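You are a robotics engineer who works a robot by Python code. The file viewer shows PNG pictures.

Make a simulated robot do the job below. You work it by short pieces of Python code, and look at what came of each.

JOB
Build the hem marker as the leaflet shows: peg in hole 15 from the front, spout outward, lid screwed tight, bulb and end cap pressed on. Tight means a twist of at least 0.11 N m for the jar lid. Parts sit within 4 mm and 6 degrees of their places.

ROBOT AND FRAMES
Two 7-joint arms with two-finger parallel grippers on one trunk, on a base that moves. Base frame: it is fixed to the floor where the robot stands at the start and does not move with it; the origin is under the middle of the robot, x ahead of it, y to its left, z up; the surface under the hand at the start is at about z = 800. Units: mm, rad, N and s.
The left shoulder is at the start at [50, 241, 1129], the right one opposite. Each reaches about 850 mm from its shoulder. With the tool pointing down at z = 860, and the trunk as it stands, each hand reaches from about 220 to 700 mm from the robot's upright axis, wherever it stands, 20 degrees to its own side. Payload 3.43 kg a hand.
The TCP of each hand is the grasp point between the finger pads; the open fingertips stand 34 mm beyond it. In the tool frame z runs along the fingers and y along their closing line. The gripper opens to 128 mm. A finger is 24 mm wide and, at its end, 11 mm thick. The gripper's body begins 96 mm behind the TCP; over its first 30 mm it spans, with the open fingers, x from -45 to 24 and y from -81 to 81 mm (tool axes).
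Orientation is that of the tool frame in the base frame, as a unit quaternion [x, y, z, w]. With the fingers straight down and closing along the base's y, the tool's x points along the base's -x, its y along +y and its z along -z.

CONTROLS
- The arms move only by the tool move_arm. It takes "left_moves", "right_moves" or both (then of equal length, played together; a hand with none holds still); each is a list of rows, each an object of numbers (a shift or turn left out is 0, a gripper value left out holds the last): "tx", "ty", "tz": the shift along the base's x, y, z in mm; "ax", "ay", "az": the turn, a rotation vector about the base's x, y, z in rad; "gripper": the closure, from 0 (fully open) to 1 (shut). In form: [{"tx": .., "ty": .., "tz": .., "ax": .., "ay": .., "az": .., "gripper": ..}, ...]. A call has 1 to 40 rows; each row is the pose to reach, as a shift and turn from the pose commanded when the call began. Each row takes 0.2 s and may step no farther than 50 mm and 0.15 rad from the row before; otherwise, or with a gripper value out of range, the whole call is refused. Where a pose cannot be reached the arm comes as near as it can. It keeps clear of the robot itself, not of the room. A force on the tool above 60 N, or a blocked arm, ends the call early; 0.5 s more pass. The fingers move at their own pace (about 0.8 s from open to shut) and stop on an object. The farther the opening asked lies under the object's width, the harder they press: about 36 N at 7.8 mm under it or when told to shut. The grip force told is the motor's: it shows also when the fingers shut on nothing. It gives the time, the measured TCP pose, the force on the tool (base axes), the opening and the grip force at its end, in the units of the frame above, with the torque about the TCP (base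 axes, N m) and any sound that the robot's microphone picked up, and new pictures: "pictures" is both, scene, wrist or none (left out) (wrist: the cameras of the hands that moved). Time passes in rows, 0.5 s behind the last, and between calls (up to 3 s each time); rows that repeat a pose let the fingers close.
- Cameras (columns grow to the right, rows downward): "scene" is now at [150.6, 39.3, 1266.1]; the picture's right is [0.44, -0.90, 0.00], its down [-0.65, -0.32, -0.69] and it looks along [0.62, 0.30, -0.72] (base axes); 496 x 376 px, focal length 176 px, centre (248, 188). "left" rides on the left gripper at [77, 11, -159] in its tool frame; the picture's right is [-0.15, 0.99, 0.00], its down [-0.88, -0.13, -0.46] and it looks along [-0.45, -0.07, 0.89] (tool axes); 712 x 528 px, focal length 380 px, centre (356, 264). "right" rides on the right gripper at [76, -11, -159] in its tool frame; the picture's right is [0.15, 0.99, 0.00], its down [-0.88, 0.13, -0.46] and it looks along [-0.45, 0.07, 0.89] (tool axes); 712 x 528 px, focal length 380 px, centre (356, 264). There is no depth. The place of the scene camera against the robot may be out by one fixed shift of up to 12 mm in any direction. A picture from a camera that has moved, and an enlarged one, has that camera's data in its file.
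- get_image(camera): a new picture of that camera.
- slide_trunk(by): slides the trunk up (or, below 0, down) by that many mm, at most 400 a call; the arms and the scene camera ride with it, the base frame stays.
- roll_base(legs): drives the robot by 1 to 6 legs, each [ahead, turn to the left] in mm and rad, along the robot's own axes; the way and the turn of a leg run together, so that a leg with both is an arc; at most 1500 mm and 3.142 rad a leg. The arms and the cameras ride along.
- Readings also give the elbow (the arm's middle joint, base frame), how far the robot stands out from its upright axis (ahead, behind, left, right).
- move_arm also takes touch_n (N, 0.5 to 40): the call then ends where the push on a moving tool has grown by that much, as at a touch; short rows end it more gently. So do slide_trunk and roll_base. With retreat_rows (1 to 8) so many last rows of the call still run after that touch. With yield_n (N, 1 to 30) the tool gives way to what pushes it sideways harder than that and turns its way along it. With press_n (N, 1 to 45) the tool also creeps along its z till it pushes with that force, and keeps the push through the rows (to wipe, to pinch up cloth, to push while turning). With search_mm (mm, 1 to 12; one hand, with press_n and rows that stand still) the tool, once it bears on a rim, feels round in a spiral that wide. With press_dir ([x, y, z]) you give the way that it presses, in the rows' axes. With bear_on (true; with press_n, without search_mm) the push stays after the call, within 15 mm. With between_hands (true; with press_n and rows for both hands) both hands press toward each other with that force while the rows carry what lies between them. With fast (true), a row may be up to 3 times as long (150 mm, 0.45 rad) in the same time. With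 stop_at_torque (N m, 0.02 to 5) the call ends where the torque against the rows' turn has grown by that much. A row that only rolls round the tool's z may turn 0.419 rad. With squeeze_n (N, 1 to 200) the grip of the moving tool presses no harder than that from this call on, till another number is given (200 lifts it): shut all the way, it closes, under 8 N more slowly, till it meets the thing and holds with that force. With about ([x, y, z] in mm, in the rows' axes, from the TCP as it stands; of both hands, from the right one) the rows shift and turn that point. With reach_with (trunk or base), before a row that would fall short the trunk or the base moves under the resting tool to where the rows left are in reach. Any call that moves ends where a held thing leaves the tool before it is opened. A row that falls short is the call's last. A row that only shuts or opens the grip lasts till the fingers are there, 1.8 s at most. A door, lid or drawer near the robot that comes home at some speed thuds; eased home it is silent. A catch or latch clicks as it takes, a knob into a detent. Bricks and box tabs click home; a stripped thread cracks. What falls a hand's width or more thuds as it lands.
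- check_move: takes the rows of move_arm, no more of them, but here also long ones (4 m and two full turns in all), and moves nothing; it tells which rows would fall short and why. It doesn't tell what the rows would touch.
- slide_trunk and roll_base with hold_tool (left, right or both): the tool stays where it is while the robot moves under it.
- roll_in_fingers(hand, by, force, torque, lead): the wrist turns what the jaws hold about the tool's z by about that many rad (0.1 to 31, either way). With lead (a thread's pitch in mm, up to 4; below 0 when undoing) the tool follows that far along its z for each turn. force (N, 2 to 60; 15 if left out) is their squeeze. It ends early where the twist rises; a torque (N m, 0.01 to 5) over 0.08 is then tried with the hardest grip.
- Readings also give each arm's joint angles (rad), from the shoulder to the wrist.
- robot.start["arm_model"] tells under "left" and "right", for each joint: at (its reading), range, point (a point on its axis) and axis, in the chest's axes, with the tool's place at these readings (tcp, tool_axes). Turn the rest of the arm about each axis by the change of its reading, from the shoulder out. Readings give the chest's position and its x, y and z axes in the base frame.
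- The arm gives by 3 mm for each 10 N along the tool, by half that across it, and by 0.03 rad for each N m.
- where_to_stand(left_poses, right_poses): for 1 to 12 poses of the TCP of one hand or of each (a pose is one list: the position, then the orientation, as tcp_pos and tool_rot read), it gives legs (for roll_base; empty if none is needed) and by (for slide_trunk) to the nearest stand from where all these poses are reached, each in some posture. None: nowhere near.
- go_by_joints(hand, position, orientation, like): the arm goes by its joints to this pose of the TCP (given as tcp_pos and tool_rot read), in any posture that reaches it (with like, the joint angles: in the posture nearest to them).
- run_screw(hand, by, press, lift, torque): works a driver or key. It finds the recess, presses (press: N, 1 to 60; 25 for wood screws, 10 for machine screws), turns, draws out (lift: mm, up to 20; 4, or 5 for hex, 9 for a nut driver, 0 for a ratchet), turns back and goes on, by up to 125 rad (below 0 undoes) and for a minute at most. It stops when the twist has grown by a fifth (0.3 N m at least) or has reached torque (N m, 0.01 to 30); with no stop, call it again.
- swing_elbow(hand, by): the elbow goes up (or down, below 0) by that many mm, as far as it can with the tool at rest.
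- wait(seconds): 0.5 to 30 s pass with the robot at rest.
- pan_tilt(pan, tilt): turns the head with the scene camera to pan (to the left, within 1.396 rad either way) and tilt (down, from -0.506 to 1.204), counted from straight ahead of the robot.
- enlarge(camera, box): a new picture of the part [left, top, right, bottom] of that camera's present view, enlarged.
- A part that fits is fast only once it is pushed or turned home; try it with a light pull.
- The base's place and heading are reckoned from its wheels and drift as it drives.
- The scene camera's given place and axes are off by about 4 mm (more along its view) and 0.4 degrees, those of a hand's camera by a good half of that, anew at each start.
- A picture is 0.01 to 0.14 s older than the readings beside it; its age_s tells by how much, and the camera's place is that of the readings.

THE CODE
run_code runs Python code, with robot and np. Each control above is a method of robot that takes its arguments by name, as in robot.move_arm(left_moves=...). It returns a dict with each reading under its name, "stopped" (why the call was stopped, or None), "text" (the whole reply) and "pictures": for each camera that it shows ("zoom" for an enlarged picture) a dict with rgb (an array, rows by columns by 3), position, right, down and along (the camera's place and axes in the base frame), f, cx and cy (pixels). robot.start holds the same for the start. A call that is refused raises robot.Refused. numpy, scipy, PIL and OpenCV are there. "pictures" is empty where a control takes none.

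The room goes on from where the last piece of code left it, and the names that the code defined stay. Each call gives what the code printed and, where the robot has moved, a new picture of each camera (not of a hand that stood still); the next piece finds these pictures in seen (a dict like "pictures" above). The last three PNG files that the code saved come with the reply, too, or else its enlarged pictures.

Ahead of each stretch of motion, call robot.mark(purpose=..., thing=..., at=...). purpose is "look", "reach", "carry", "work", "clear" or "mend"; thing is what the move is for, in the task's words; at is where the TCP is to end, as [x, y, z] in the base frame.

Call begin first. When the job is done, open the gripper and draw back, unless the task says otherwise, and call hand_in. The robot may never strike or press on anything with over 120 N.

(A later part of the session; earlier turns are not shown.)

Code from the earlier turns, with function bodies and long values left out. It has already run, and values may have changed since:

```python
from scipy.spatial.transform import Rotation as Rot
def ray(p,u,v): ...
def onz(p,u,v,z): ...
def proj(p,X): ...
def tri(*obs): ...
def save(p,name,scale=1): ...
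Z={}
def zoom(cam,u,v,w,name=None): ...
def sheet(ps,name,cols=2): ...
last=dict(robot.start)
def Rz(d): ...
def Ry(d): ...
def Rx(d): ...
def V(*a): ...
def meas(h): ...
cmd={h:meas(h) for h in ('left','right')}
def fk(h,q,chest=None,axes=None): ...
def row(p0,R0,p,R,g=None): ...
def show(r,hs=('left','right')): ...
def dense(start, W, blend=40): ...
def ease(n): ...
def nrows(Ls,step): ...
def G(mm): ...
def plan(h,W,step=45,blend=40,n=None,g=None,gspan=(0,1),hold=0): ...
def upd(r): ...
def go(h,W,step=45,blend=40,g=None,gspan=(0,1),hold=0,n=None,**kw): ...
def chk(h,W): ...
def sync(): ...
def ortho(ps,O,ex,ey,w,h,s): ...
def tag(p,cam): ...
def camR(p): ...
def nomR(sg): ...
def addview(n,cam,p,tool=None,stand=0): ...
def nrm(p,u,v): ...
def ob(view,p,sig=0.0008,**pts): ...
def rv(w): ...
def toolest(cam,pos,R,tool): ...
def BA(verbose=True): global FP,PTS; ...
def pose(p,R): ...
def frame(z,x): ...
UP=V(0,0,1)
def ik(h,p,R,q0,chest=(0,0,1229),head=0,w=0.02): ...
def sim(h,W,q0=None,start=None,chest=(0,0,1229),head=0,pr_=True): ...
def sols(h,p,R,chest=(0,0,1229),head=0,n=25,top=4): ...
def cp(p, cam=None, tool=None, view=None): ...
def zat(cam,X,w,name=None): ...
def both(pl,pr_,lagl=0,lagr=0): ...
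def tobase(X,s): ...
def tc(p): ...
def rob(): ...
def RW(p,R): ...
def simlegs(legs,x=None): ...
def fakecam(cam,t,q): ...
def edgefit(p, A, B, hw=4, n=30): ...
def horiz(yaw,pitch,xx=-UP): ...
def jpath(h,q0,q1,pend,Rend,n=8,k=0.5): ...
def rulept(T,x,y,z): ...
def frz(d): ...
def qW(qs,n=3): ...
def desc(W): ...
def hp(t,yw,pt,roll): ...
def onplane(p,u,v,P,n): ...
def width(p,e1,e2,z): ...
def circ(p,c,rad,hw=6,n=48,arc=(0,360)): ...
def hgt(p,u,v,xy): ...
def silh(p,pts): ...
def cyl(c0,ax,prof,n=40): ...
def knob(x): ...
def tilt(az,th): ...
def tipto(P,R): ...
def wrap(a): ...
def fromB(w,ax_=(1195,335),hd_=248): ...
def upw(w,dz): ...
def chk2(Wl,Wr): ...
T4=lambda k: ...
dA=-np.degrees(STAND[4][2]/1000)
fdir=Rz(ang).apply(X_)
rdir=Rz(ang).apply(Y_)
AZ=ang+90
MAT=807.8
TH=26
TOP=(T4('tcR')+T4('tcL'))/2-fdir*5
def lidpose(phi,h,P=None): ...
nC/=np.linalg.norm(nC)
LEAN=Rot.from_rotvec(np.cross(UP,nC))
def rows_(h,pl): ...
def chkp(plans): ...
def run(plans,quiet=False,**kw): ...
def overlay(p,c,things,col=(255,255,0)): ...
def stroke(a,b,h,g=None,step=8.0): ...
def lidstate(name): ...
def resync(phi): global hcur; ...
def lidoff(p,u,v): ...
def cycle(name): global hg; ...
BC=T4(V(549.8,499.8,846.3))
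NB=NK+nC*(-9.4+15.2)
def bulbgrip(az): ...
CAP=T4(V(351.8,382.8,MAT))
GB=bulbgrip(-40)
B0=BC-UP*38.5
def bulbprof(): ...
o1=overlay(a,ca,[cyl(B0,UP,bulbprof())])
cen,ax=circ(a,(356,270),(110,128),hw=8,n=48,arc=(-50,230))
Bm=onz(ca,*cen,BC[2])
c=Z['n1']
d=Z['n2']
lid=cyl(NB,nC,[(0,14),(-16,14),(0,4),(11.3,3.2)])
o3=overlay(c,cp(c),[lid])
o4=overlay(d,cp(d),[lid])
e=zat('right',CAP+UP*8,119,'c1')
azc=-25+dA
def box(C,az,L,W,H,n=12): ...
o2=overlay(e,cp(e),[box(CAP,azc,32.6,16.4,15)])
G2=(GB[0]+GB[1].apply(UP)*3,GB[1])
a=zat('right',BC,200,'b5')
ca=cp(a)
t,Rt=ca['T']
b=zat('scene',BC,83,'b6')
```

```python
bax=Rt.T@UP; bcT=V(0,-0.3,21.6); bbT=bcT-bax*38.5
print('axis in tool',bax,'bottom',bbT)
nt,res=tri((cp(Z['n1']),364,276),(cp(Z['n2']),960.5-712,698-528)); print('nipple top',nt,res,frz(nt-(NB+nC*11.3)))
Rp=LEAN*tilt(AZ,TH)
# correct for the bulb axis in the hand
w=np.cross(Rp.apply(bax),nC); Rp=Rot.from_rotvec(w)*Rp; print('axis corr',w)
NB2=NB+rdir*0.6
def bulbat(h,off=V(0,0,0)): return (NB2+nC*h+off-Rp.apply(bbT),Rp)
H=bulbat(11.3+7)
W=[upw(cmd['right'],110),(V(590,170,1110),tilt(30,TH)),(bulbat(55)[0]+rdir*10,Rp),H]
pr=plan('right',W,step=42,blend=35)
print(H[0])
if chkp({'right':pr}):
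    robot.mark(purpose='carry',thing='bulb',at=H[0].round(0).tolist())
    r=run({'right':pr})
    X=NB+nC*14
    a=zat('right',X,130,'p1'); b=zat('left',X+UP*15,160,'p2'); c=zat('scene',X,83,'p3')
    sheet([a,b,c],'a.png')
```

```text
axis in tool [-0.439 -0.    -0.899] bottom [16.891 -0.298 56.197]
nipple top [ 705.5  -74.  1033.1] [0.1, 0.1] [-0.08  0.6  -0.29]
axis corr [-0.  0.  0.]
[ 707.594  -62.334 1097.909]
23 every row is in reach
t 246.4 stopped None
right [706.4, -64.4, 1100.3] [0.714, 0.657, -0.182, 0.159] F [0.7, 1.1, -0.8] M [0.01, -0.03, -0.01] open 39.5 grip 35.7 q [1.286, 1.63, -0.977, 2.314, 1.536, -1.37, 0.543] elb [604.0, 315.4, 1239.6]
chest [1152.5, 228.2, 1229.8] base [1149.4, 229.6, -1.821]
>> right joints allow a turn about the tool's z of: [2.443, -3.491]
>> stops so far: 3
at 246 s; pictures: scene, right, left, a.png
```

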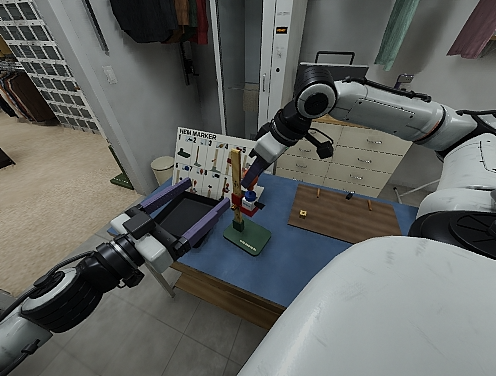

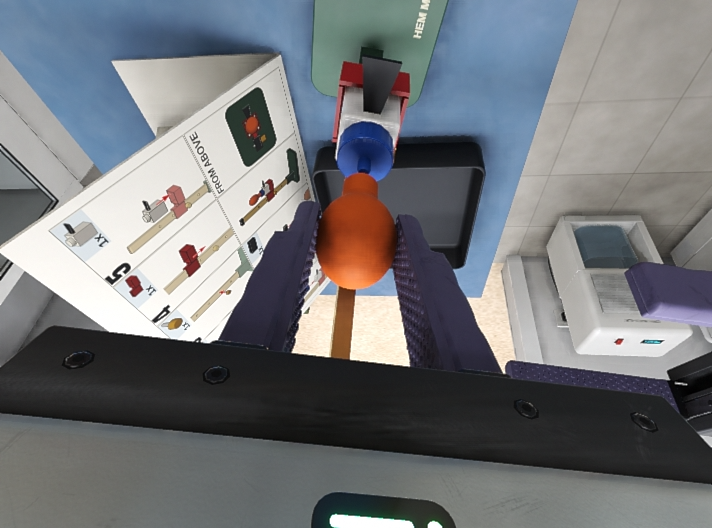

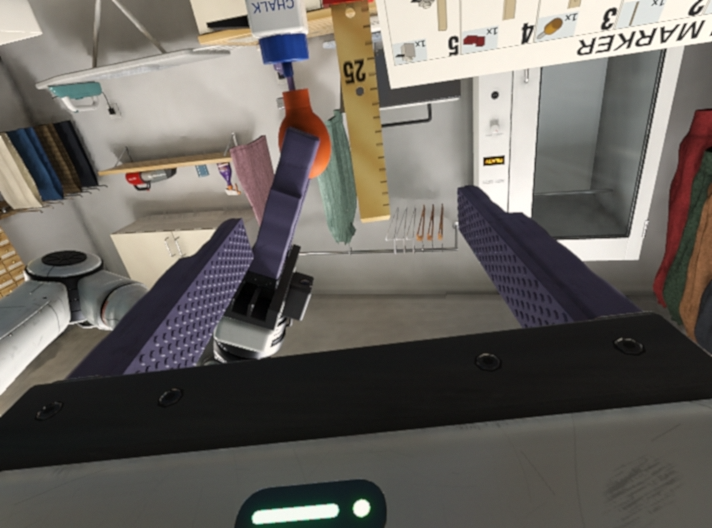

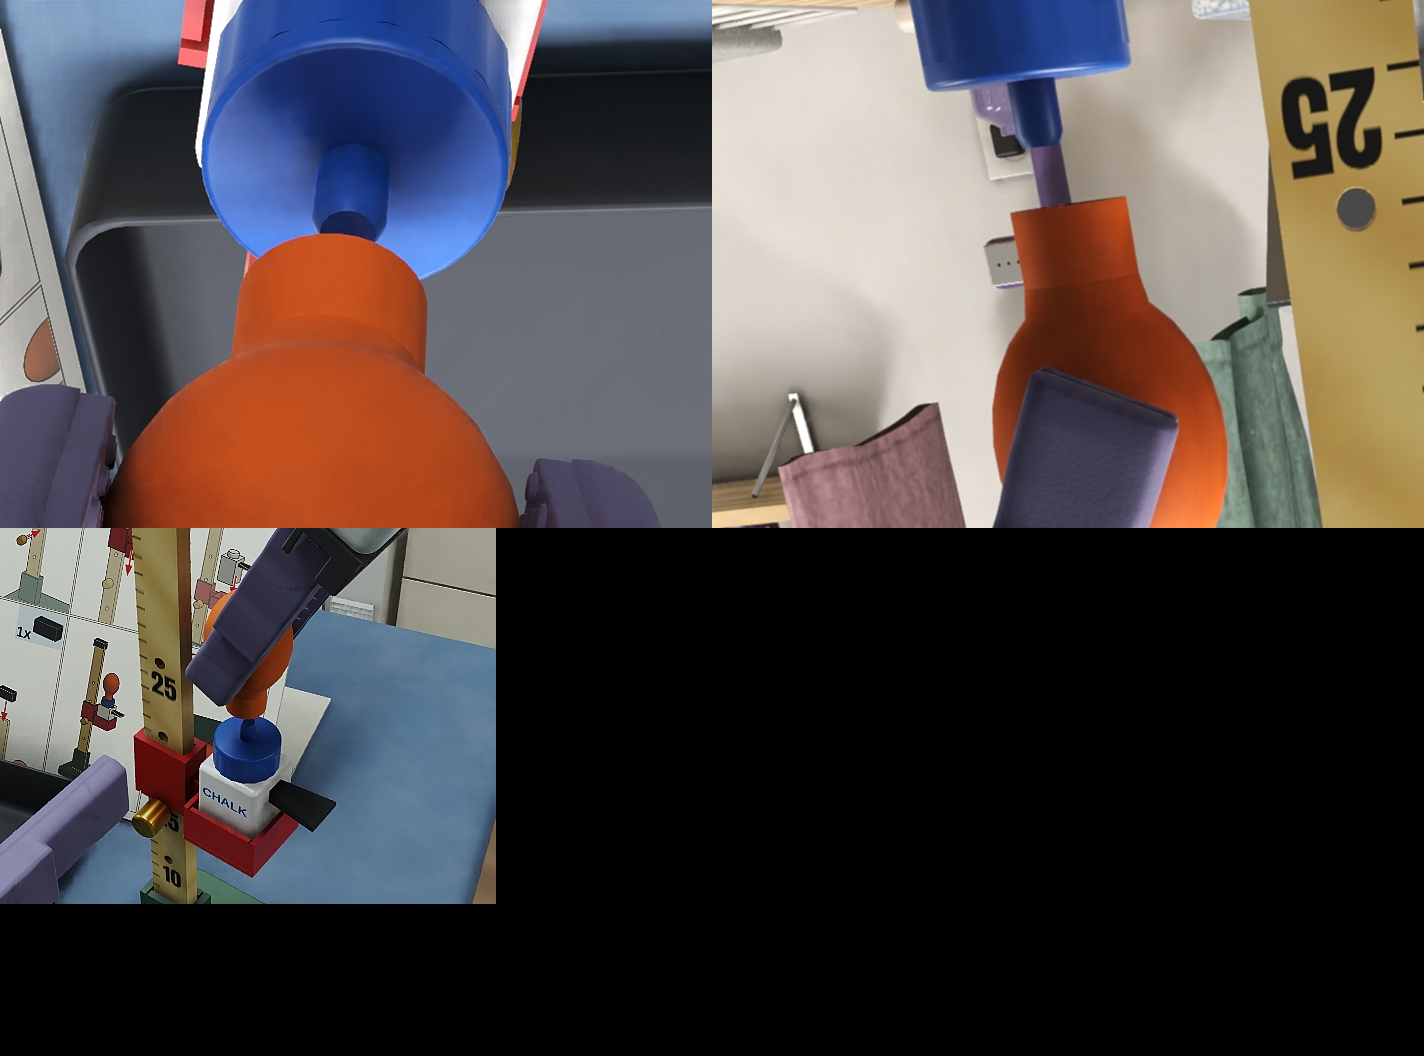

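```python
cl=cp(Z['p2']); cr=cp(Z['p1'])
n_l=onplane(cl,333,146.5,nt,fdir); b_l=onplane(cl,356.5,204.5,nt,fdir); lid_l=onplane(cl,315.5,73,nt,fdir)
e1=onplane(cl,299,212,nt,fdir); e2=onplane(cl,414,197,nt,fdir)
print('left: neck-nipple',frz(b_l-n_l),' nipple-lid',frz(n_l-lid_l),'neck edge',frz(e1-e2))
l1=onplane(cl,212,82,nt,fdir); l2=onplane(cl,419,60,nt,fdir); print('lid edge',frz(l1-l2))
cen,ax=circ(Z['p2'],(398,430),(117,140),hw=8,n=24,arc=(-40,30)); 
n_r=onplane(cr,350,229,n_l,rdir); b_r=onplane(cr,333,298,b_l,rdir); lid_r=onplane(cr,355.5,162,lid_l,rdir)
print('right: neck-nipple',frz(b_r-n_r),'nipple-lid',frz(n_r-lid_r))
t,Rt=cr['T']; bb=t+Rt@bbT; print('pred neck',bb,frz(bb-nt),'axis',frz(Rt@bax*100),'nC',frz(nC*100))
o1=overlay(Z['p1'],cr,[cyl(bb,Rt@bax,[(0,10),(12,10)]),cyl(NB2,nC,[(0,16.5),(0,4),(11.3,2.8)])])
o2=overlay(Z['p2'],cl,[cyl(bb,Rt@bax,bulbprof()),cyl(NB2,nC,[(0,16.5),(-10,16.5),(0,4),(11.3,2.8)])])
sheet([o1,o2],'a.png')
```

```text
left: neck-nipple [ 0.   -1.95  9.22]  nipple-lid [ 0.   -0.4  11.02] neck edge [-0.   19.82 -0.6 ]
lid edge [-0.   34.38 -1.88]
right: neck-nipple [-0.91 -1.95  8.88] nipple-lid [ 0.18 -0.4  10.51]
pred neck [ 703.496  -75.535 1042.553] [-1.86 -1.71  9.45] axis [ 1.15  3.5  99.93] nC [ 1.    3.6  99.93]
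at 246 s; pictures: a.png
```

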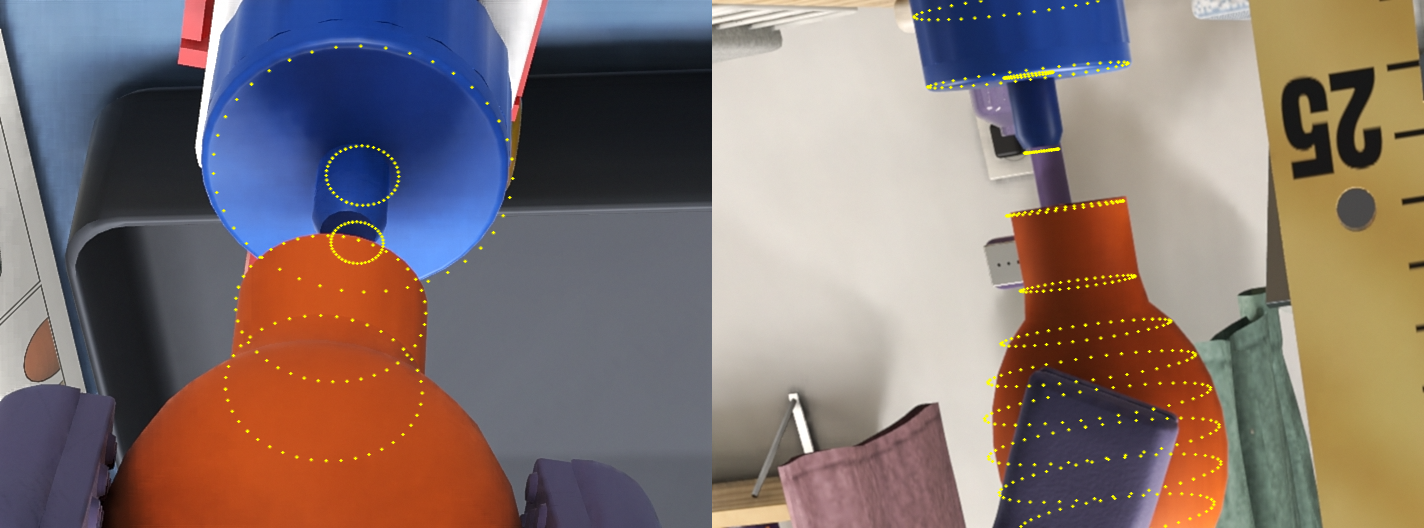

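```python
p0,R0=cmd['right']
tgt=(p0+fdir*1.0+rdir*2.2-nC*8,R0)
robot.mark(purpose='carry',thing='bulb',at=tgt[0].round(0).tolist())
r=go('right',[tgt],n=3)
def look_b():
    X=NB+nC*14
    a=zat('right',X,130,'p1'); b=zat('left',X+UP*10,160,'p2'); c=zat('scene',X,83,'p3')
    sheet([a,b,c],'a.png')
    t,Rt=cp(a)['T']; bb=t+Rt@bbT; print('pred neck-nipple top',frz(bb-nt))
look_b()
```

```text
t 247.2 stopped None
right [707.7, -61.5, 1092.4] [0.714, 0.657, -0.182, 0.16] F [-0.1, 1.3, 0.0] M [0.0, 0.01, 0.04] open 39.5 grip 36.3 q [1.271, 1.644, -0.995, 2.334, 1.518, -1.34, 0.552] elb [610.0, 320.0, 1240.5]
chest [1152.5, 228.2, 1229.8] base [1149.4, 229.6, -1.821]
>> right joints allow a turn about the tool's z of: [2.443, -3.491]
>> stops so far: 3
pred neck-nipple top [-0.15  0.56  1.86]
at 247 s; pictures: scene, right, a.png
```

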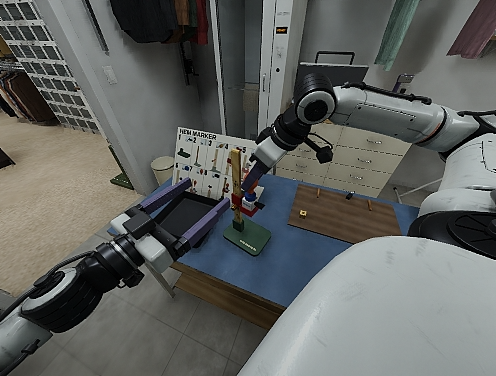

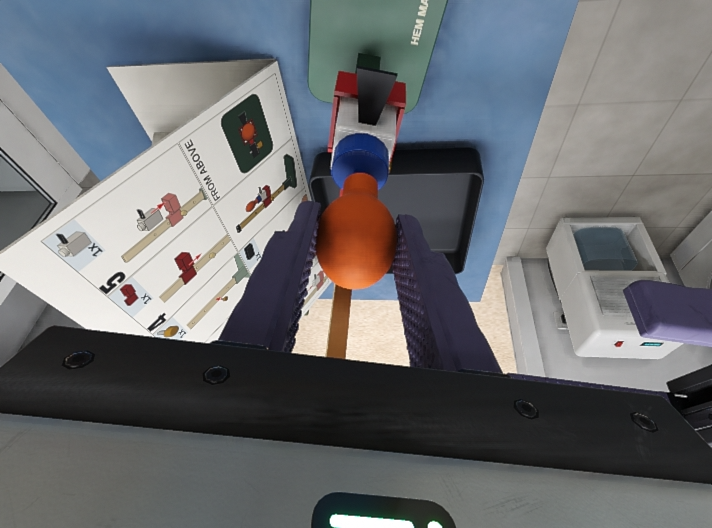

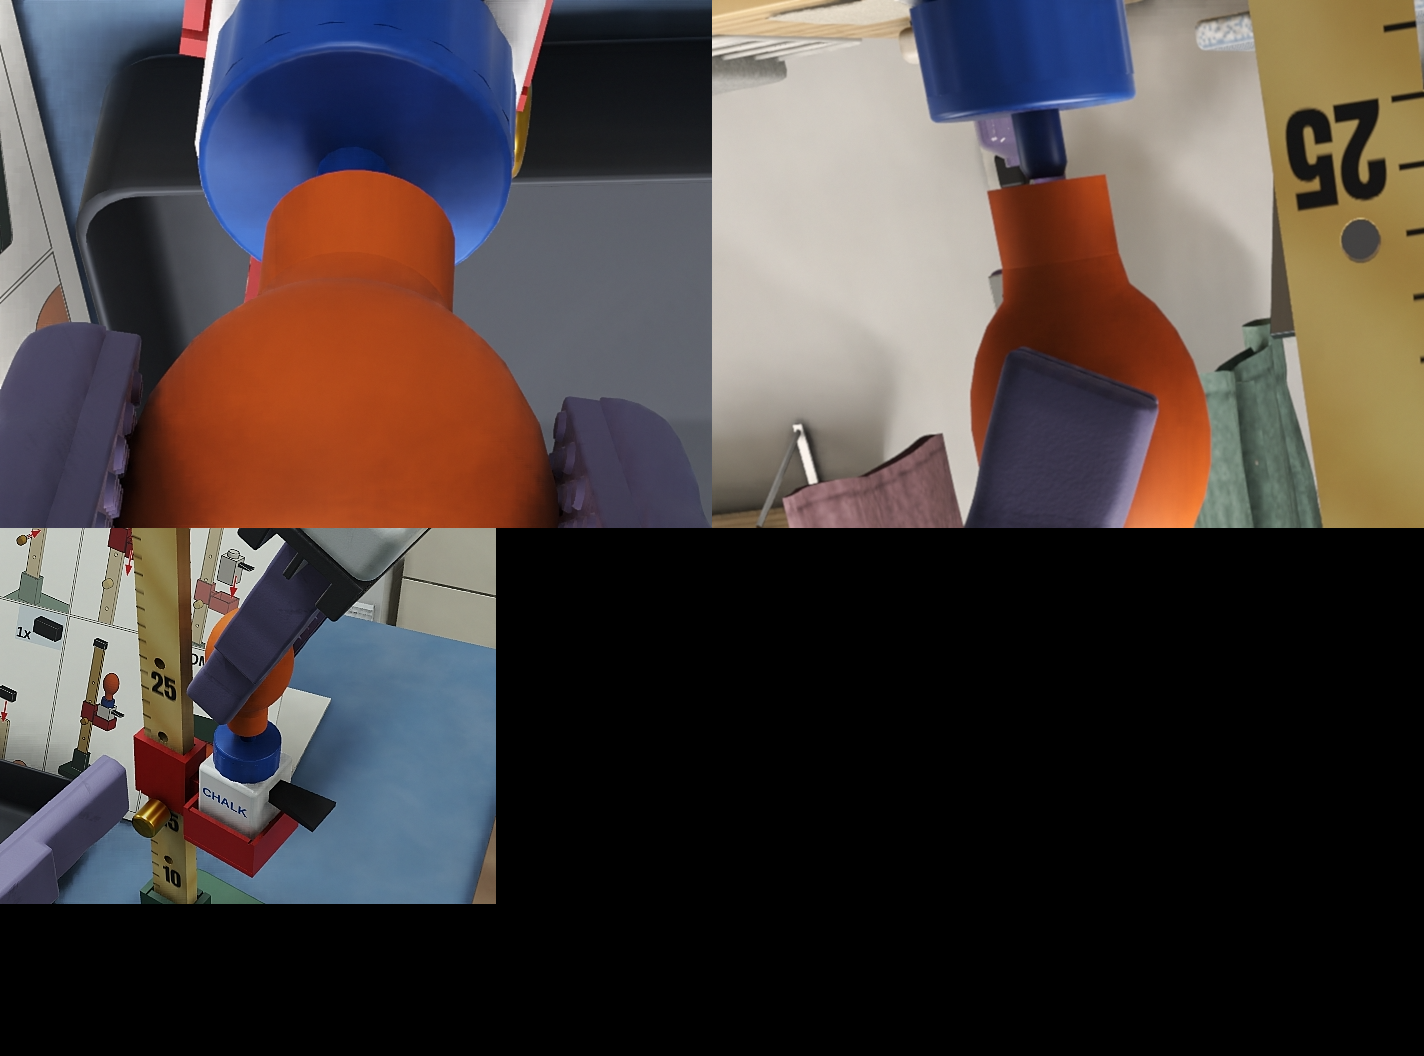

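```python
p0,R0=cmd['right']
p1=p0-fdir*0.6-rdir*0.3
rows=[(p1-nC*h,R0,None) for h in (0.7,2.5,5,7.5,10,12)]
robot.mark(purpose='work',thing='bulb',at=rows[-1][0].round(0).tolist())
r=run({'right':rows},touch_n=6)
look_b()
```

```text
t 248.9 stopped None
right [707.2, -63.2, 1081.5] [0.714, 0.657, -0.182, 0.161] F [0.1, 1.5, 2.5] M [-0.06, -0.05, 0.0] open 39.5 grip 35.8 q [1.246, 1.656, -1.018, 2.34, 1.491, -1.299, 0.553] elb [606.9, 322.2, 1243.3]
chest [1152.6, 228.3, 1229.8] base [1149.4, 229.6, -1.821]
>> right joints allow a turn about the tool's z of: [2.443, -3.491]
>> heard: snap
>> stops so far: 3
pred neck-nipple top [ 0.21 -0.74 -9.4 ]
at 249 s; pictures: scene, right, a.png
```

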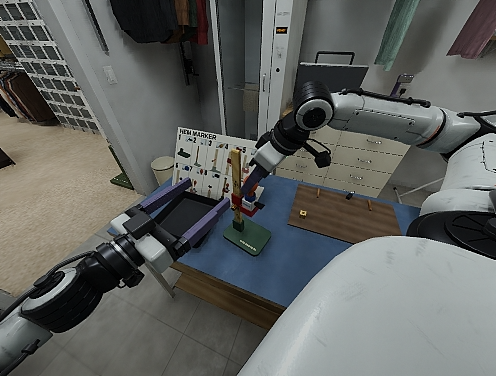

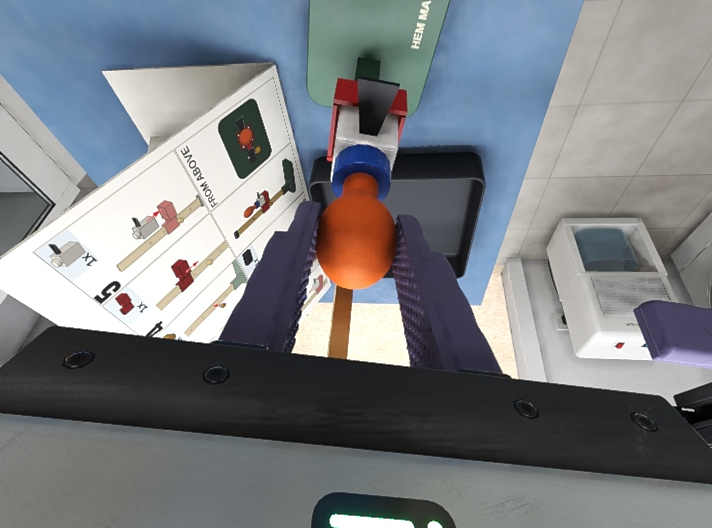

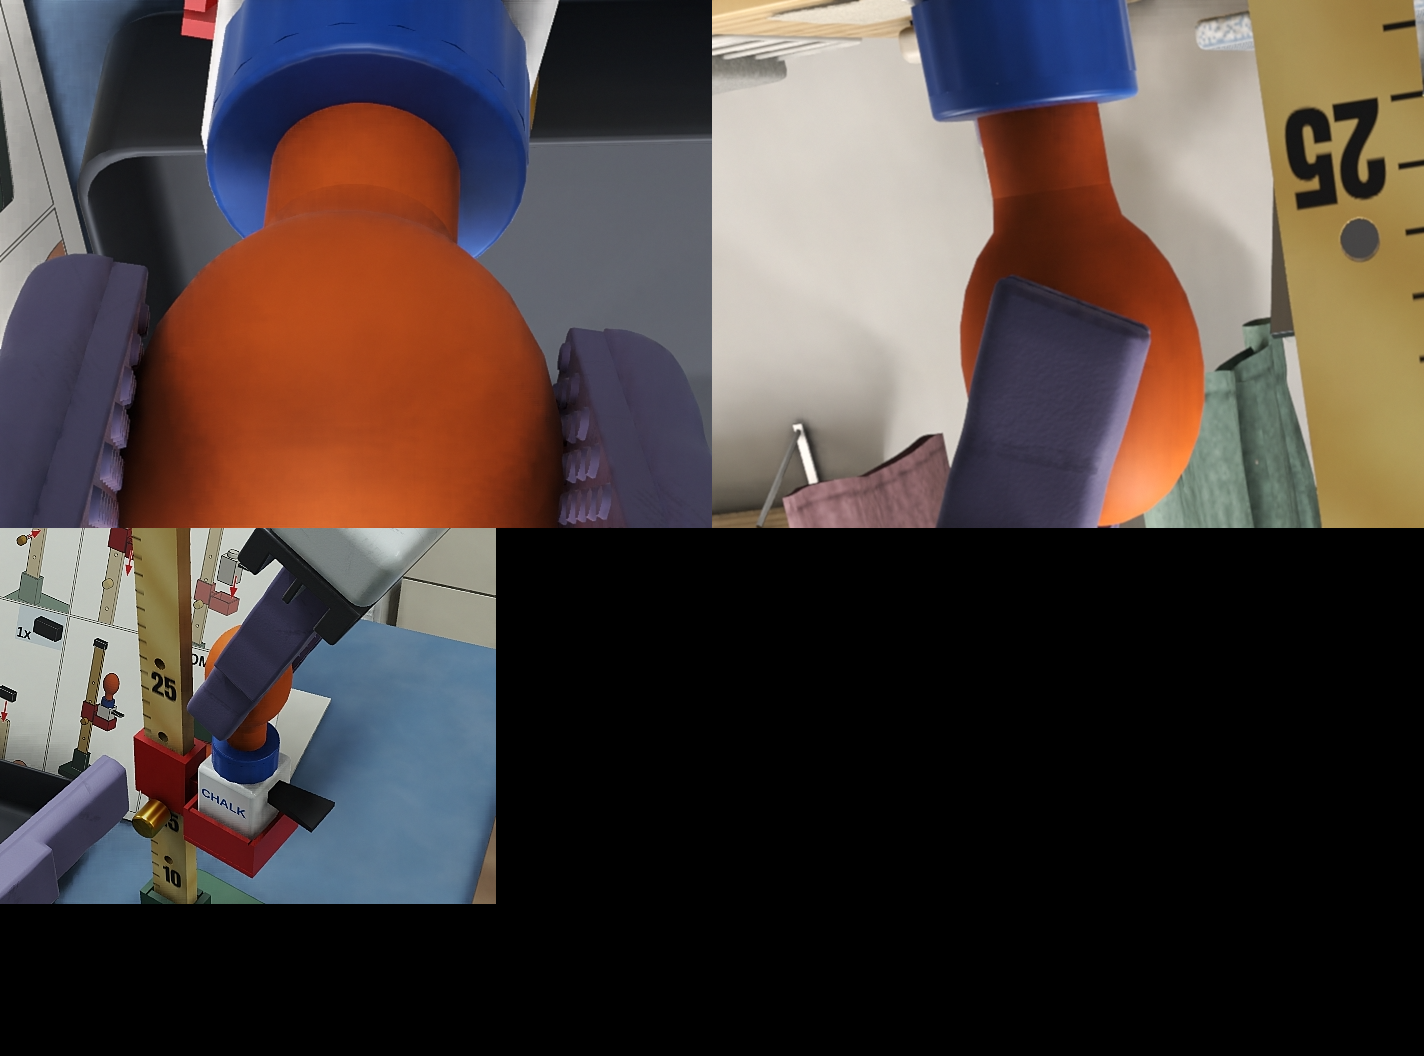

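```python
p0,R0=cmd['right']
robot.mark(purpose='work',thing='bulb',at=(p0-nC*1).round(0).tolist())
r=run({'right':[(p0,R0,None)]*6},press_n=16,press_dir=(-nC).tolist())
print(r['text'])
look_b()
```

```text
t 250.3 stopped None
right [707.9, -63.2, 1081.1] [0.713, 0.655, -0.187, 0.164] F [0.9, 2.9, 15.3] M [-0.11, -0.06, 0.04] open 39.5 grip 35.5 q [1.237, 1.667, -1.025, 2.347, 1.477, -1.274, 0.555] elb [605.8, 327.0, 1243.5]
chest [1153.7, 229.6, 1230.5] base [1149.4, 229.6, -1.821]
>> right joints allow a turn about the tool's z of: [2.443, -3.491]
>> stops so far: 3
t: 250.3
left_tcp_pos: [860.2, -124.0, 1107.2]
left_tool_rot: [-0.704, 0.034, 0.708, 0.032]
left_ft_force: [-0.7, 0.8, -0.1]
left_mean force: [0.15, -0.1, 0.27]
left_moment: [-0.01, 0.01, -0.02]
left_opening: 112.0
left_grip_force: 0.1
left_joint angles: [1.15, 0.365, -1.504, 1.824, -0.082, -0.031, 1.248]
left_elbow: [1392.4, -166.4, 1113.0]
right_tcp_pos: [707.9, -63.2, 1081.1]
right_tool_rot: [0.713, 0.655, -0.187, 0.164]
right_ft_force: [0.9, 2.9, 15.3]
right_mean force: [0.59, 2.15, 12.62]
right_moment: [-0.11, -0.06, 0.04]
right_opening: 39.5
right_grip_force: 35.5
right_joint angles: [1.237, 1.667, -1.025, 2.347, 1.477, -1.274, 0.555]
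right_elbow: [605.8, 327.0, 1243.5]
right joints allow a turn about the tool's z of: [2.443, -3.491]
trunk travel left (down, up): [-401.0, 0.0]
robot x, y, heading: [1149.4, 229.6, -1.821]
stands out: [486.0, 280.0, 387.0, 615.0]
chest position: [1153.7, 229.6, 1230.5]
chest axes: [[-0.2494, -0.9684, 0.0014], [0.9684, -0.2494, -0.0009], [0.0012, 0.0012, 1.0]]
head pan, tilt: [-0.801, 0.702]
stops so far: 3
pred neck-nipple top [ -0.04  -0.77 -10.07]
at 250 s; pictures: scene, a.png
```

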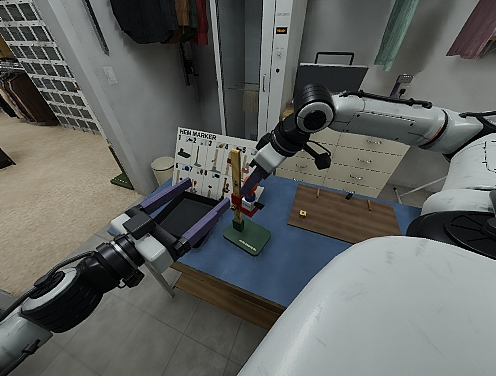

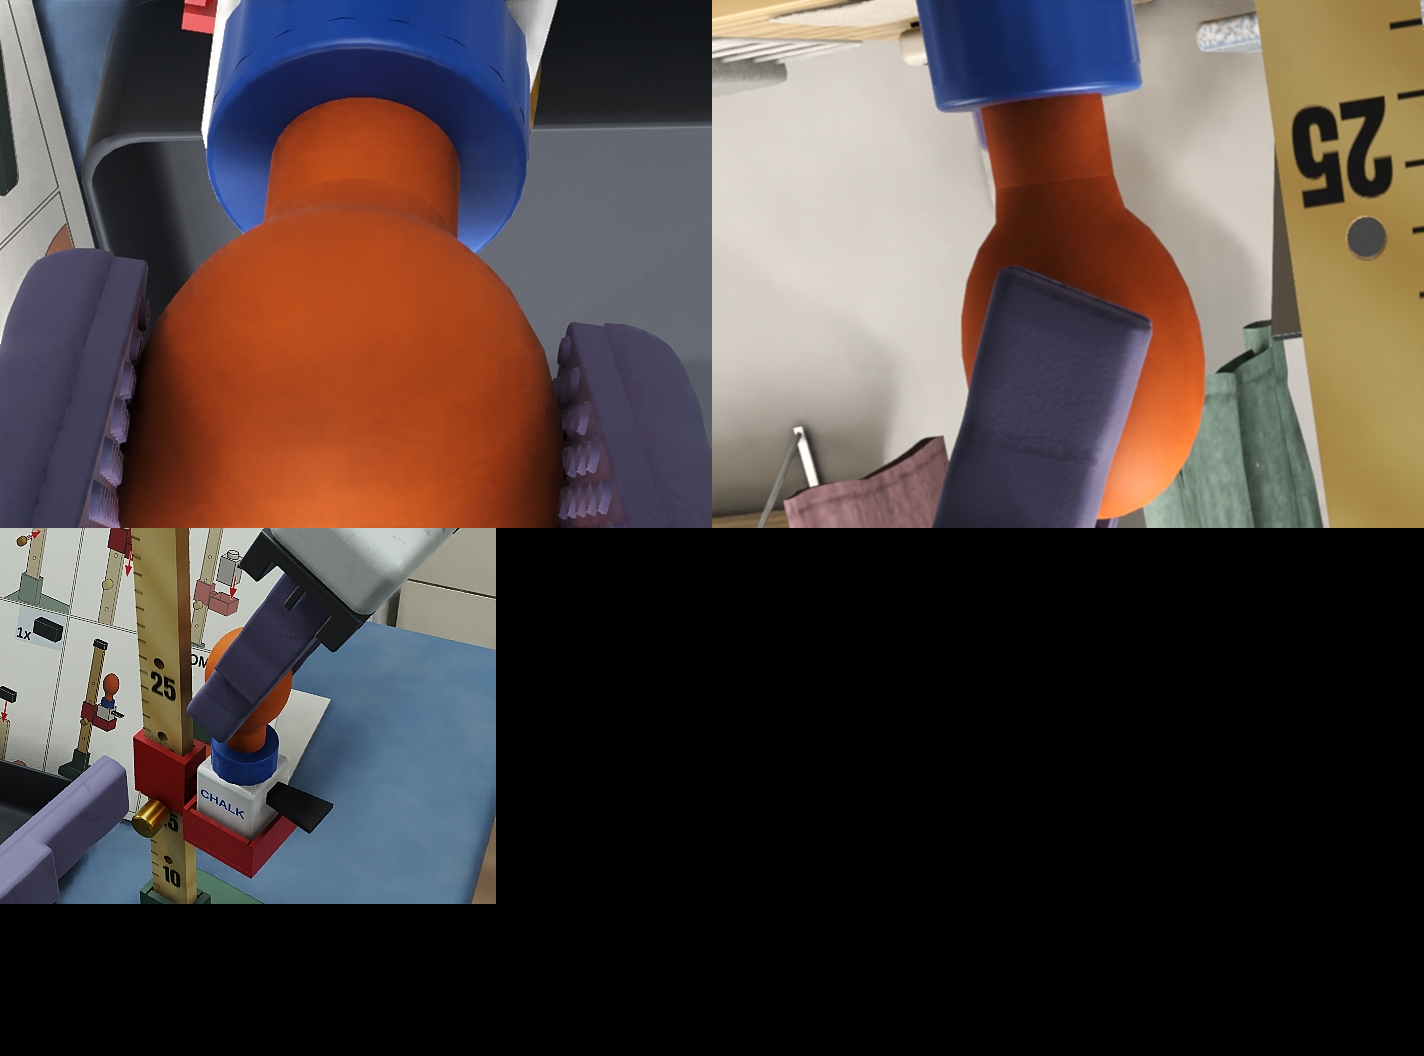

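```python
seat=(p0.copy(),R0)
pm,Rm=cmd['right']
robot.mark(purpose='work',thing='bulb',at=(pm+nC*4).round(0).tolist())
r=run({'right':[(pm+nC*h,Rm,None) for h in (4,8,11.5)]})
look_b()
```

```text
t 251.2 stopped None
right [708.6, -61.9, 1082.4] [0.714, 0.657, -0.181, 0.16] F [0.1, -0.3, -0.5] M [-0.02, 0.01, 0.0] open 39.5 grip 35.8 q [1.244, 1.655, -1.009, 2.344, 1.496, -1.307, 0.557] elb [608.8, 318.5, 1243.1]
chest [1151.8, 227.7, 1229.8] base [1149.4, 229.6, -1.821]
>> right joints allow a turn about the tool's z of: [2.443, -3.491]
>> stops so far: 3
pred neck-nipple top [ 0.83  1.   -8.25]
at 251 s; pictures: scene, left, a.png
```

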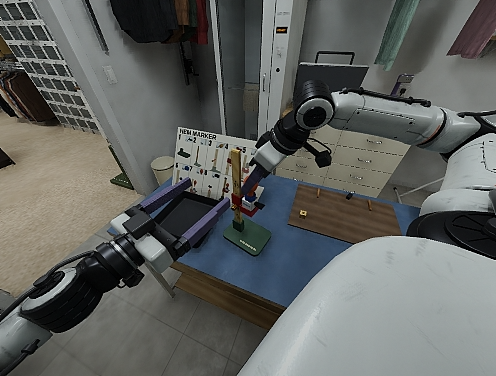

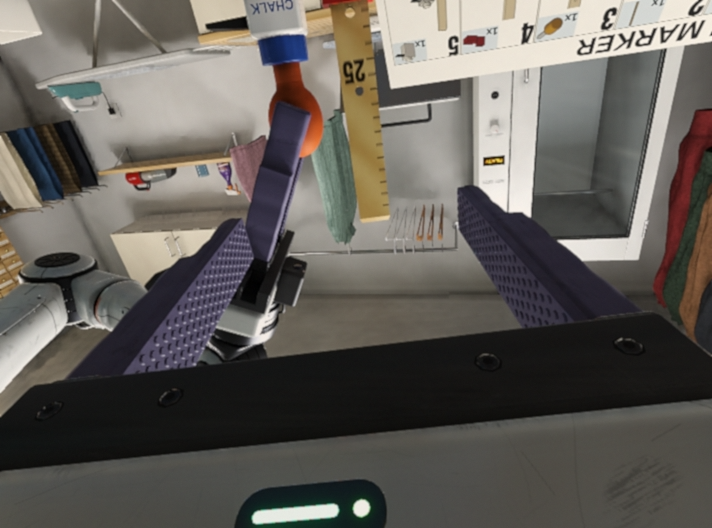

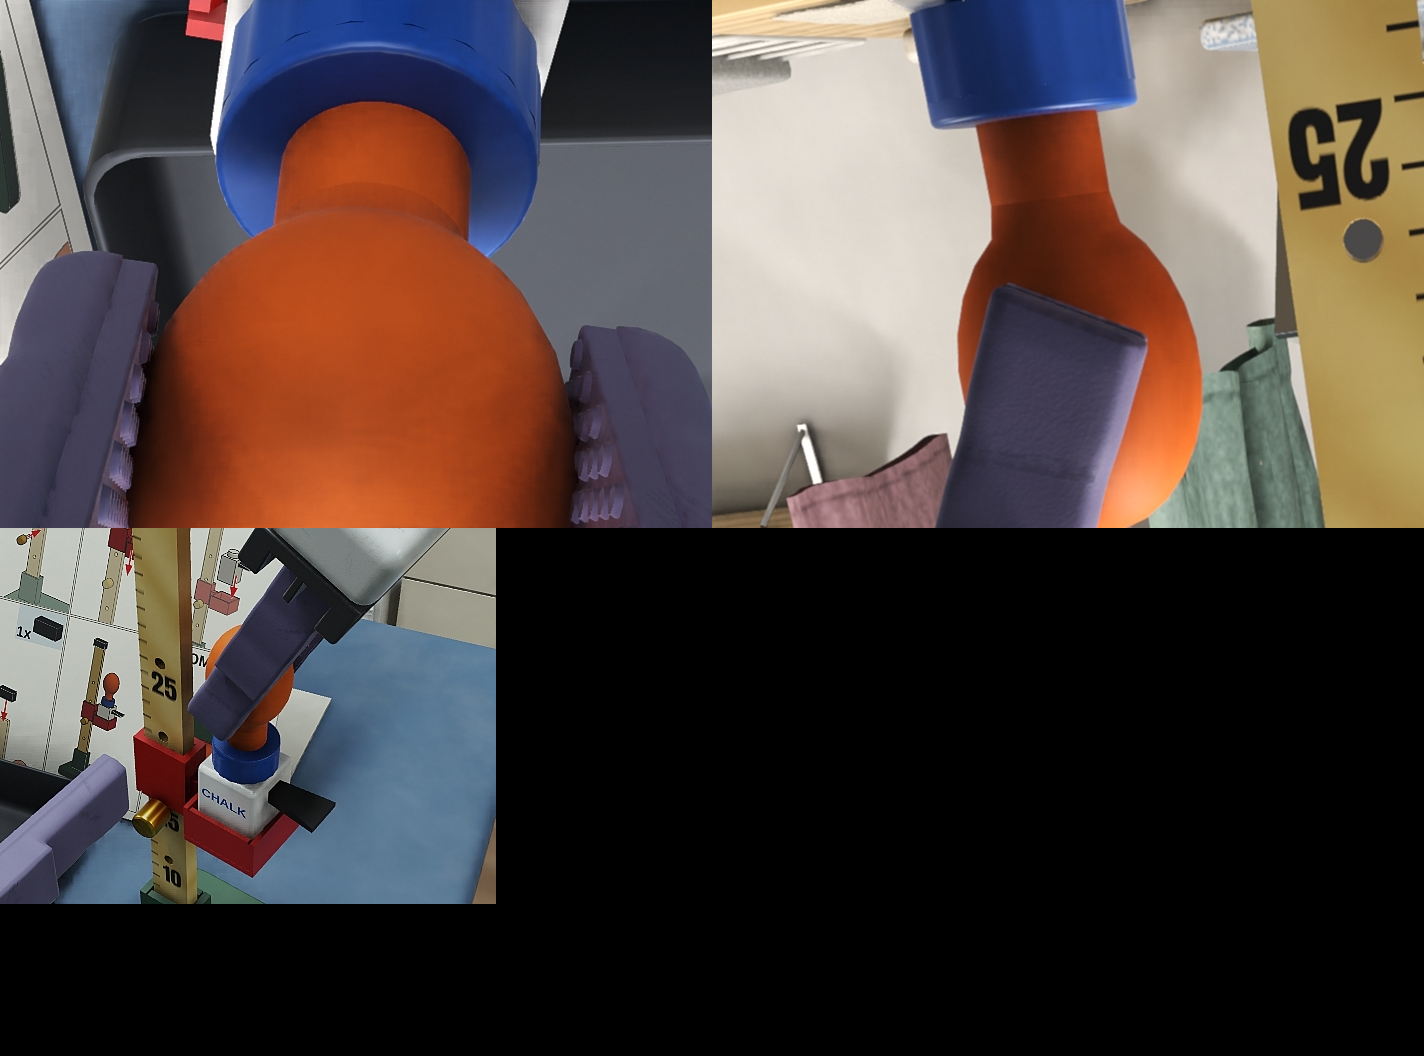

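```python
print(cmd['right'][0],[j['range'] for j in robot.start['arm_model']['right']['joints']] if 'joints' in robot.start['arm_model']['right'] else robot.start['arm_model']['right'])
p0,R0=cmd['right']
def capgrip(th,hz=7.5):
    R=tilt(azc,th); zt=R.apply(UP)
    C=CAP+UP*11.5   # pad line passes through here
    return tipto(C+zt*((hz-11.5)/zt[2]),R)
for th in (12,16,20,24,28):
    GC=capgrip(th); Rq=tilt(AZ,th)
    cT=GC[1].inv().apply(CAP-GC[0])
    PC=(TOP-UP*12-Rq.apply(cT),Rq)
    W=[(p0-R0.apply(UP)*65,R0),(V(480,120,1090),tilt(30,th)),(GC[0]-GC[1].apply(UP)*80,GC[1]),GC,upw(GC,120),(V(560,60,1230),tilt(45,th)),upw(PC,50),PC]
    print(th,GC[0],PC[0]); chkp({'right':plan('right',W,step=42,blend=20)})
```

```text
[ 708.6  -61.9 1082.4] {'at': [1.79961, 0.28885, -1.2596, 1.50796, -1.35961, 1.95267, -1.84673], 'range': [[-1.15192, 2.96706], [-0.40143, 2.56563], [-2.56563, 2.56563], [0.03491, 2.51327], [-2.86234, 2.86234], [-2.00713, 2.00713], [-3.00197, 3.00197]], 'point': [[50.0, -176.8, 0.0], [50.0, -241.2, 0.0], [136.8, -267.6, 20.2], [343.3, -311.2, 74.6], [386.0, -232.3, 114.3], [437.6, -50.2, 190.3], [437.6, -50.2, 135.3]], 'axis': [[0.0, -1.0, 0.0], [0.2269, 0.0, -0.9739], [0.9336, -0.2849, 0.2175], [-0.301, -0.2935, 0.9073], [0.2529, 0.8928, 0.3727], [-0.9622, 0.2725, 0.0], [0.0, 0.0, -1.0]], 'slides': [False, False, False, False, False, False, False], 'tcp': [437.5, -50.2, -45.7], 'tool_axes': [[-1.0, 0.0001, 0.0], [0.0001, 1.0, 0.0], [0.0, 0.0, -1.0]]}
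12 [294.657 226.051 848.557] [ 700.138 -120.421 1181.957]
39 every row is in reach
16 [296.563 225.428 847.983] [ 700.32  -118.423 1181.383]
39 every row is in reach
20 [298.415 224.822 847.25 ] [ 700.496 -116.483 1180.65 ]
39 every row is in reach
24 [300.198 224.24  846.361] [ 700.666 -114.616 1179.761]
39 every row is in reach
28 [301.896 223.685 845.32 ] [ 700.828 -112.836 1178.72 ]
39 every row is in reach
at 251 s; pictures: scene
```

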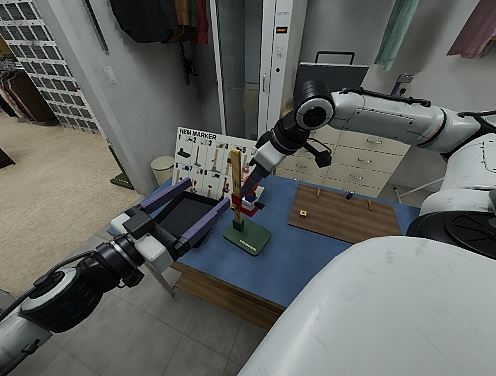

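```python
THC=18
GC=capgrip(THC,6.5)
p0,R0=cmd['right']
ps_=p0-nC*1.8-rdir*0.5
robot.mark(purpose='clear',thing='bulb',at=(ps_-R0.apply(UP)*65).round(0).tolist())
r=run({'right':[(ps_,R0,None),(ps_,R0,G(62))]},squeeze_n=200)
if last['right_opening']>56:
    HC=(GC[0]-GC[1].apply(UP)*45,GC[1])
    W=[(ps_-R0.apply(UP)*70,R0),(V(480,120,1080),tilt(30,THC)),(GC[0]-GC[1].apply(UP)*100,GC[1]),HC]
    pr=plan('right',W,step=42,blend=25,g=G(38),gspan=(0.4,1))
    if chkp({'right':pr}):
        robot.mark(purpose='reach',thing='end cap',at=HC[0].round(0).tolist())
        r=run({'right':pr})
        e=zat('right',CAP+UP*8,130,'c2'); b=zat('left',NB+UP*25,200,'p2'); c=zat('scene',NB,83,'p3')
        sheet([e,overlay(e,cp(e),[box(CAP,azc,32.6,16.4,15)]),b,c],'a.png')
```

```text
t 252.1 stopped None
right [706.6, -63.1, 1082.7] [0.714, 0.657, -0.181, 0.16] F [0.4, -0.1, -0.4] M [0.01, 0.02, -0.01] open 61.8 grip 0.1 q [1.243, 1.653, -1.011, 2.34, 1.492, -1.304, 0.555] elb [606.3, 319.1, 1242.6]
chest [1151.9, 227.8, 1230.0] base [1149.4, 229.6, -1.821]
>> right joints allow a turn about the tool's z of: [2.443, -3.491]
>> stops so far: 3
20 every row is in reach
t 256.6 stopped None
right [310.7, 218.5, 892.2] [0.976, -0.155, -0.154, -0.027] F [0.1, -0.1, -0.3] M [-0.01, 0.0, -0.02] open 37.6 grip 0.0 q [1.07, 1.716, -1.628, 1.101, 1.597, -0.958, 1.098] elb [612.0, 337.9, 1239.9]
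chest [1151.9, 227.8, 1229.9] base [1149.4, 229.6, -1.821]
>> right joints allow a turn about the tool's z of: [1.745, -4.014]
>> stops so far: 3
at 257 s; pictures: scene, right, left, a.png
```

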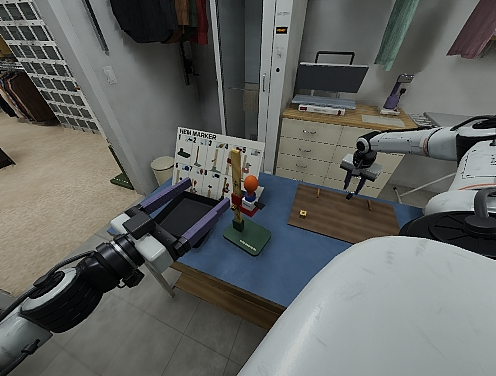

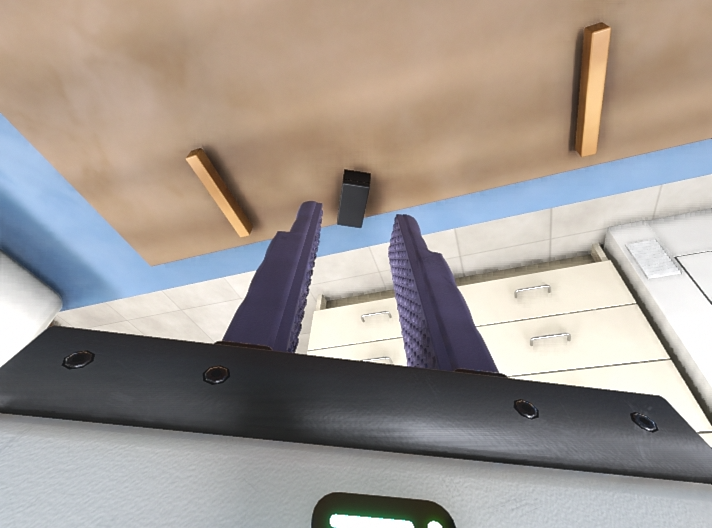

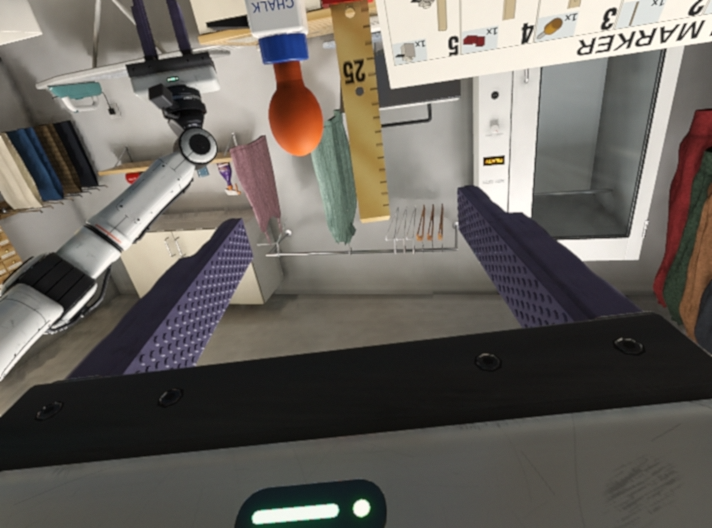

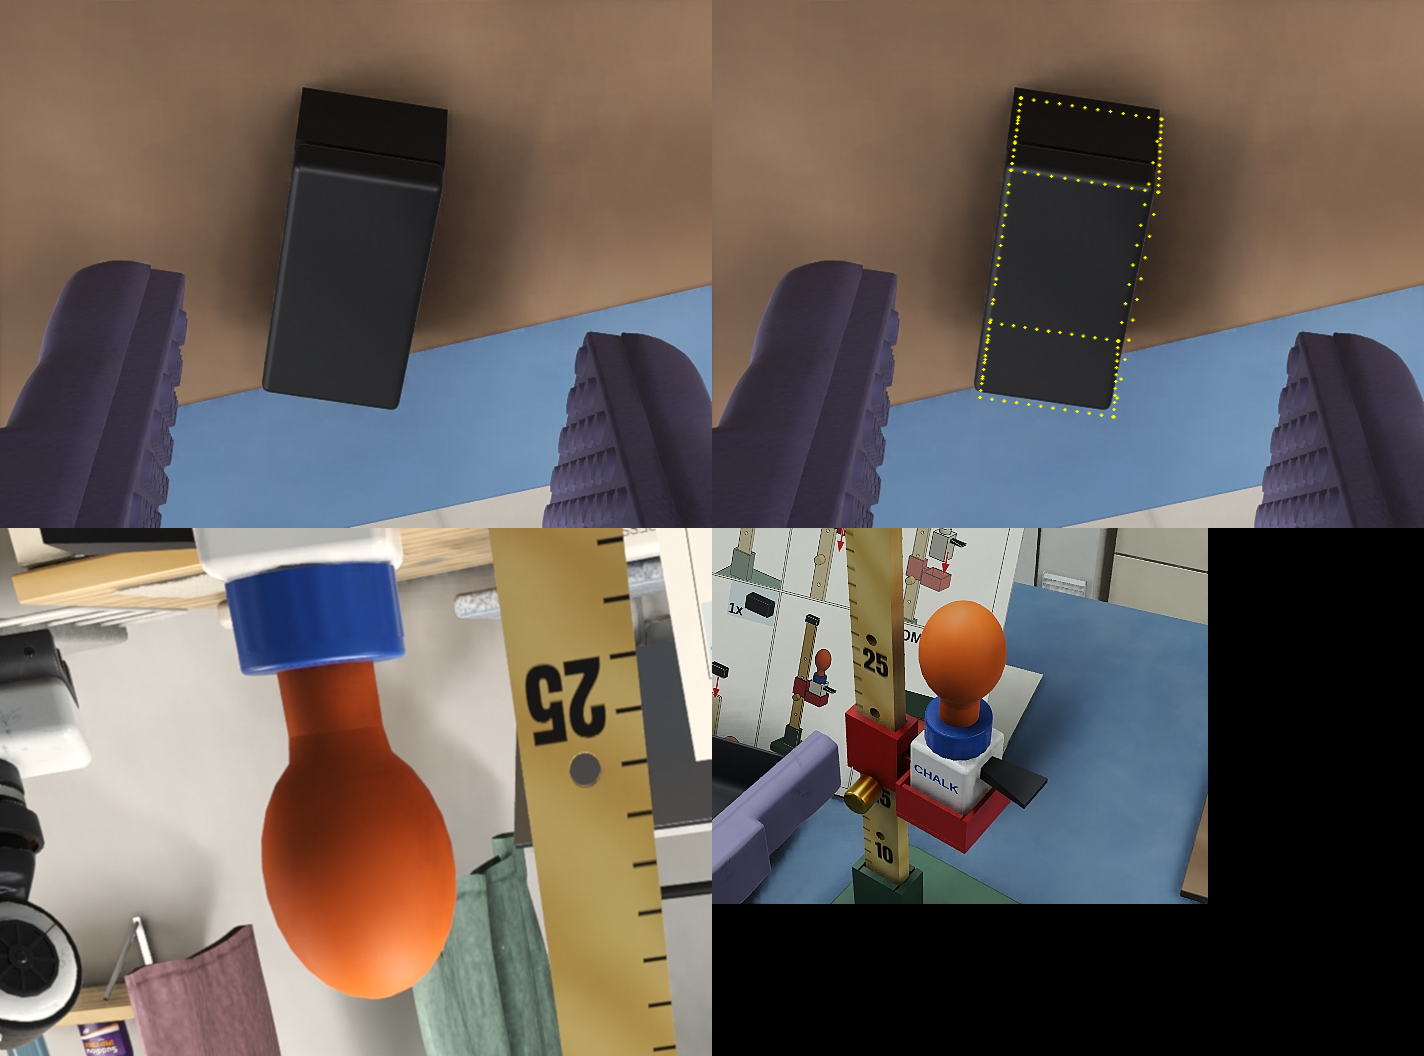

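```python
ce=cp(Z['c2'])
c1=onz(ce,303,88,MAT); c2=onz(ce,448,110,MAT); c3=onz(ce,262,391,MAT+15); c4=onz(ce,399,410,MAT+15)
CAP2=(c1+c2+c3+c4)/4; CAP2[2]=MAT; print(CAP2-CAP,np.linalg.norm(c1-c2),np.linalg.norm(((c1+c2)/2-(c3+c4)/2)[:2]))
CAP=CAP2; GC=capgrip(THC,6.0)
robot.mark(purpose='reach',thing='end cap',at=GC[0].round(0).tolist())
r=go('right',[GC],step=20)
if not r['stopped'] and abs(r['right_ft_force'][2])<4:
    r=run({'right':[(*cmd['right'],1.0)]},squeeze_n=200)
e=zat('right',CAP+UP*8,130,'c3'); c=zat('scene',CAP,83,'c4')
t,Rt=cp(e)['T']; print('cap bottom in tool',Rt.T@(CAP-t),'tip',t+Rt[:,2]*34-CAP)
sheet([e,overlay(e,cp(e),[box(CAP,azc,33,17,15)]),c],'a.png')
```

```text
[1.197 0.264 0.   ] 16.876043156906057 32.84881788920352
t 258.0 stopped None
right [297.9, 225.5, 847.1] [0.976, -0.155, -0.154, -0.027] F [0.8, -0.2, 0.2] M [0.03, -0.01, -0.03] open 37.6 grip 0.0 q [1.004, 1.599, -1.737, 0.927, 1.765, -0.826, 1.005] elb [603.1, 313.1, 1220.5]
chest [1151.8, 227.8, 1229.9] base [1149.4, 229.6, -1.821]
>> right joints allow a turn about the tool's z of: [1.92, -4.014]
>> stops so far: 3
t 258.8 stopped None
right [297.9, 225.5, 847.2] [0.976, -0.155, -0.154, -0.027] F [0.0, 0.7, 0.5] M [0.0, -0.01, -0.01] open 16.0 grip 35.6 q [1.004, 1.599, -1.737, 0.927, 1.763, -0.826, 1.005] elb [603.1, 313.1, 1220.5]
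chest [1151.9, 227.8, 1229.9] base [1149.4, 229.6, -1.821]
>> right joints allow a turn about the tool's z of: [1.92, -4.014]
>> stops so far: 3
cap bottom in tool [ 4.394 -0.57  39.765] tip [-2.467  0.167  6.838]
at 259 s; pictures: scene, right, left, a.png
```

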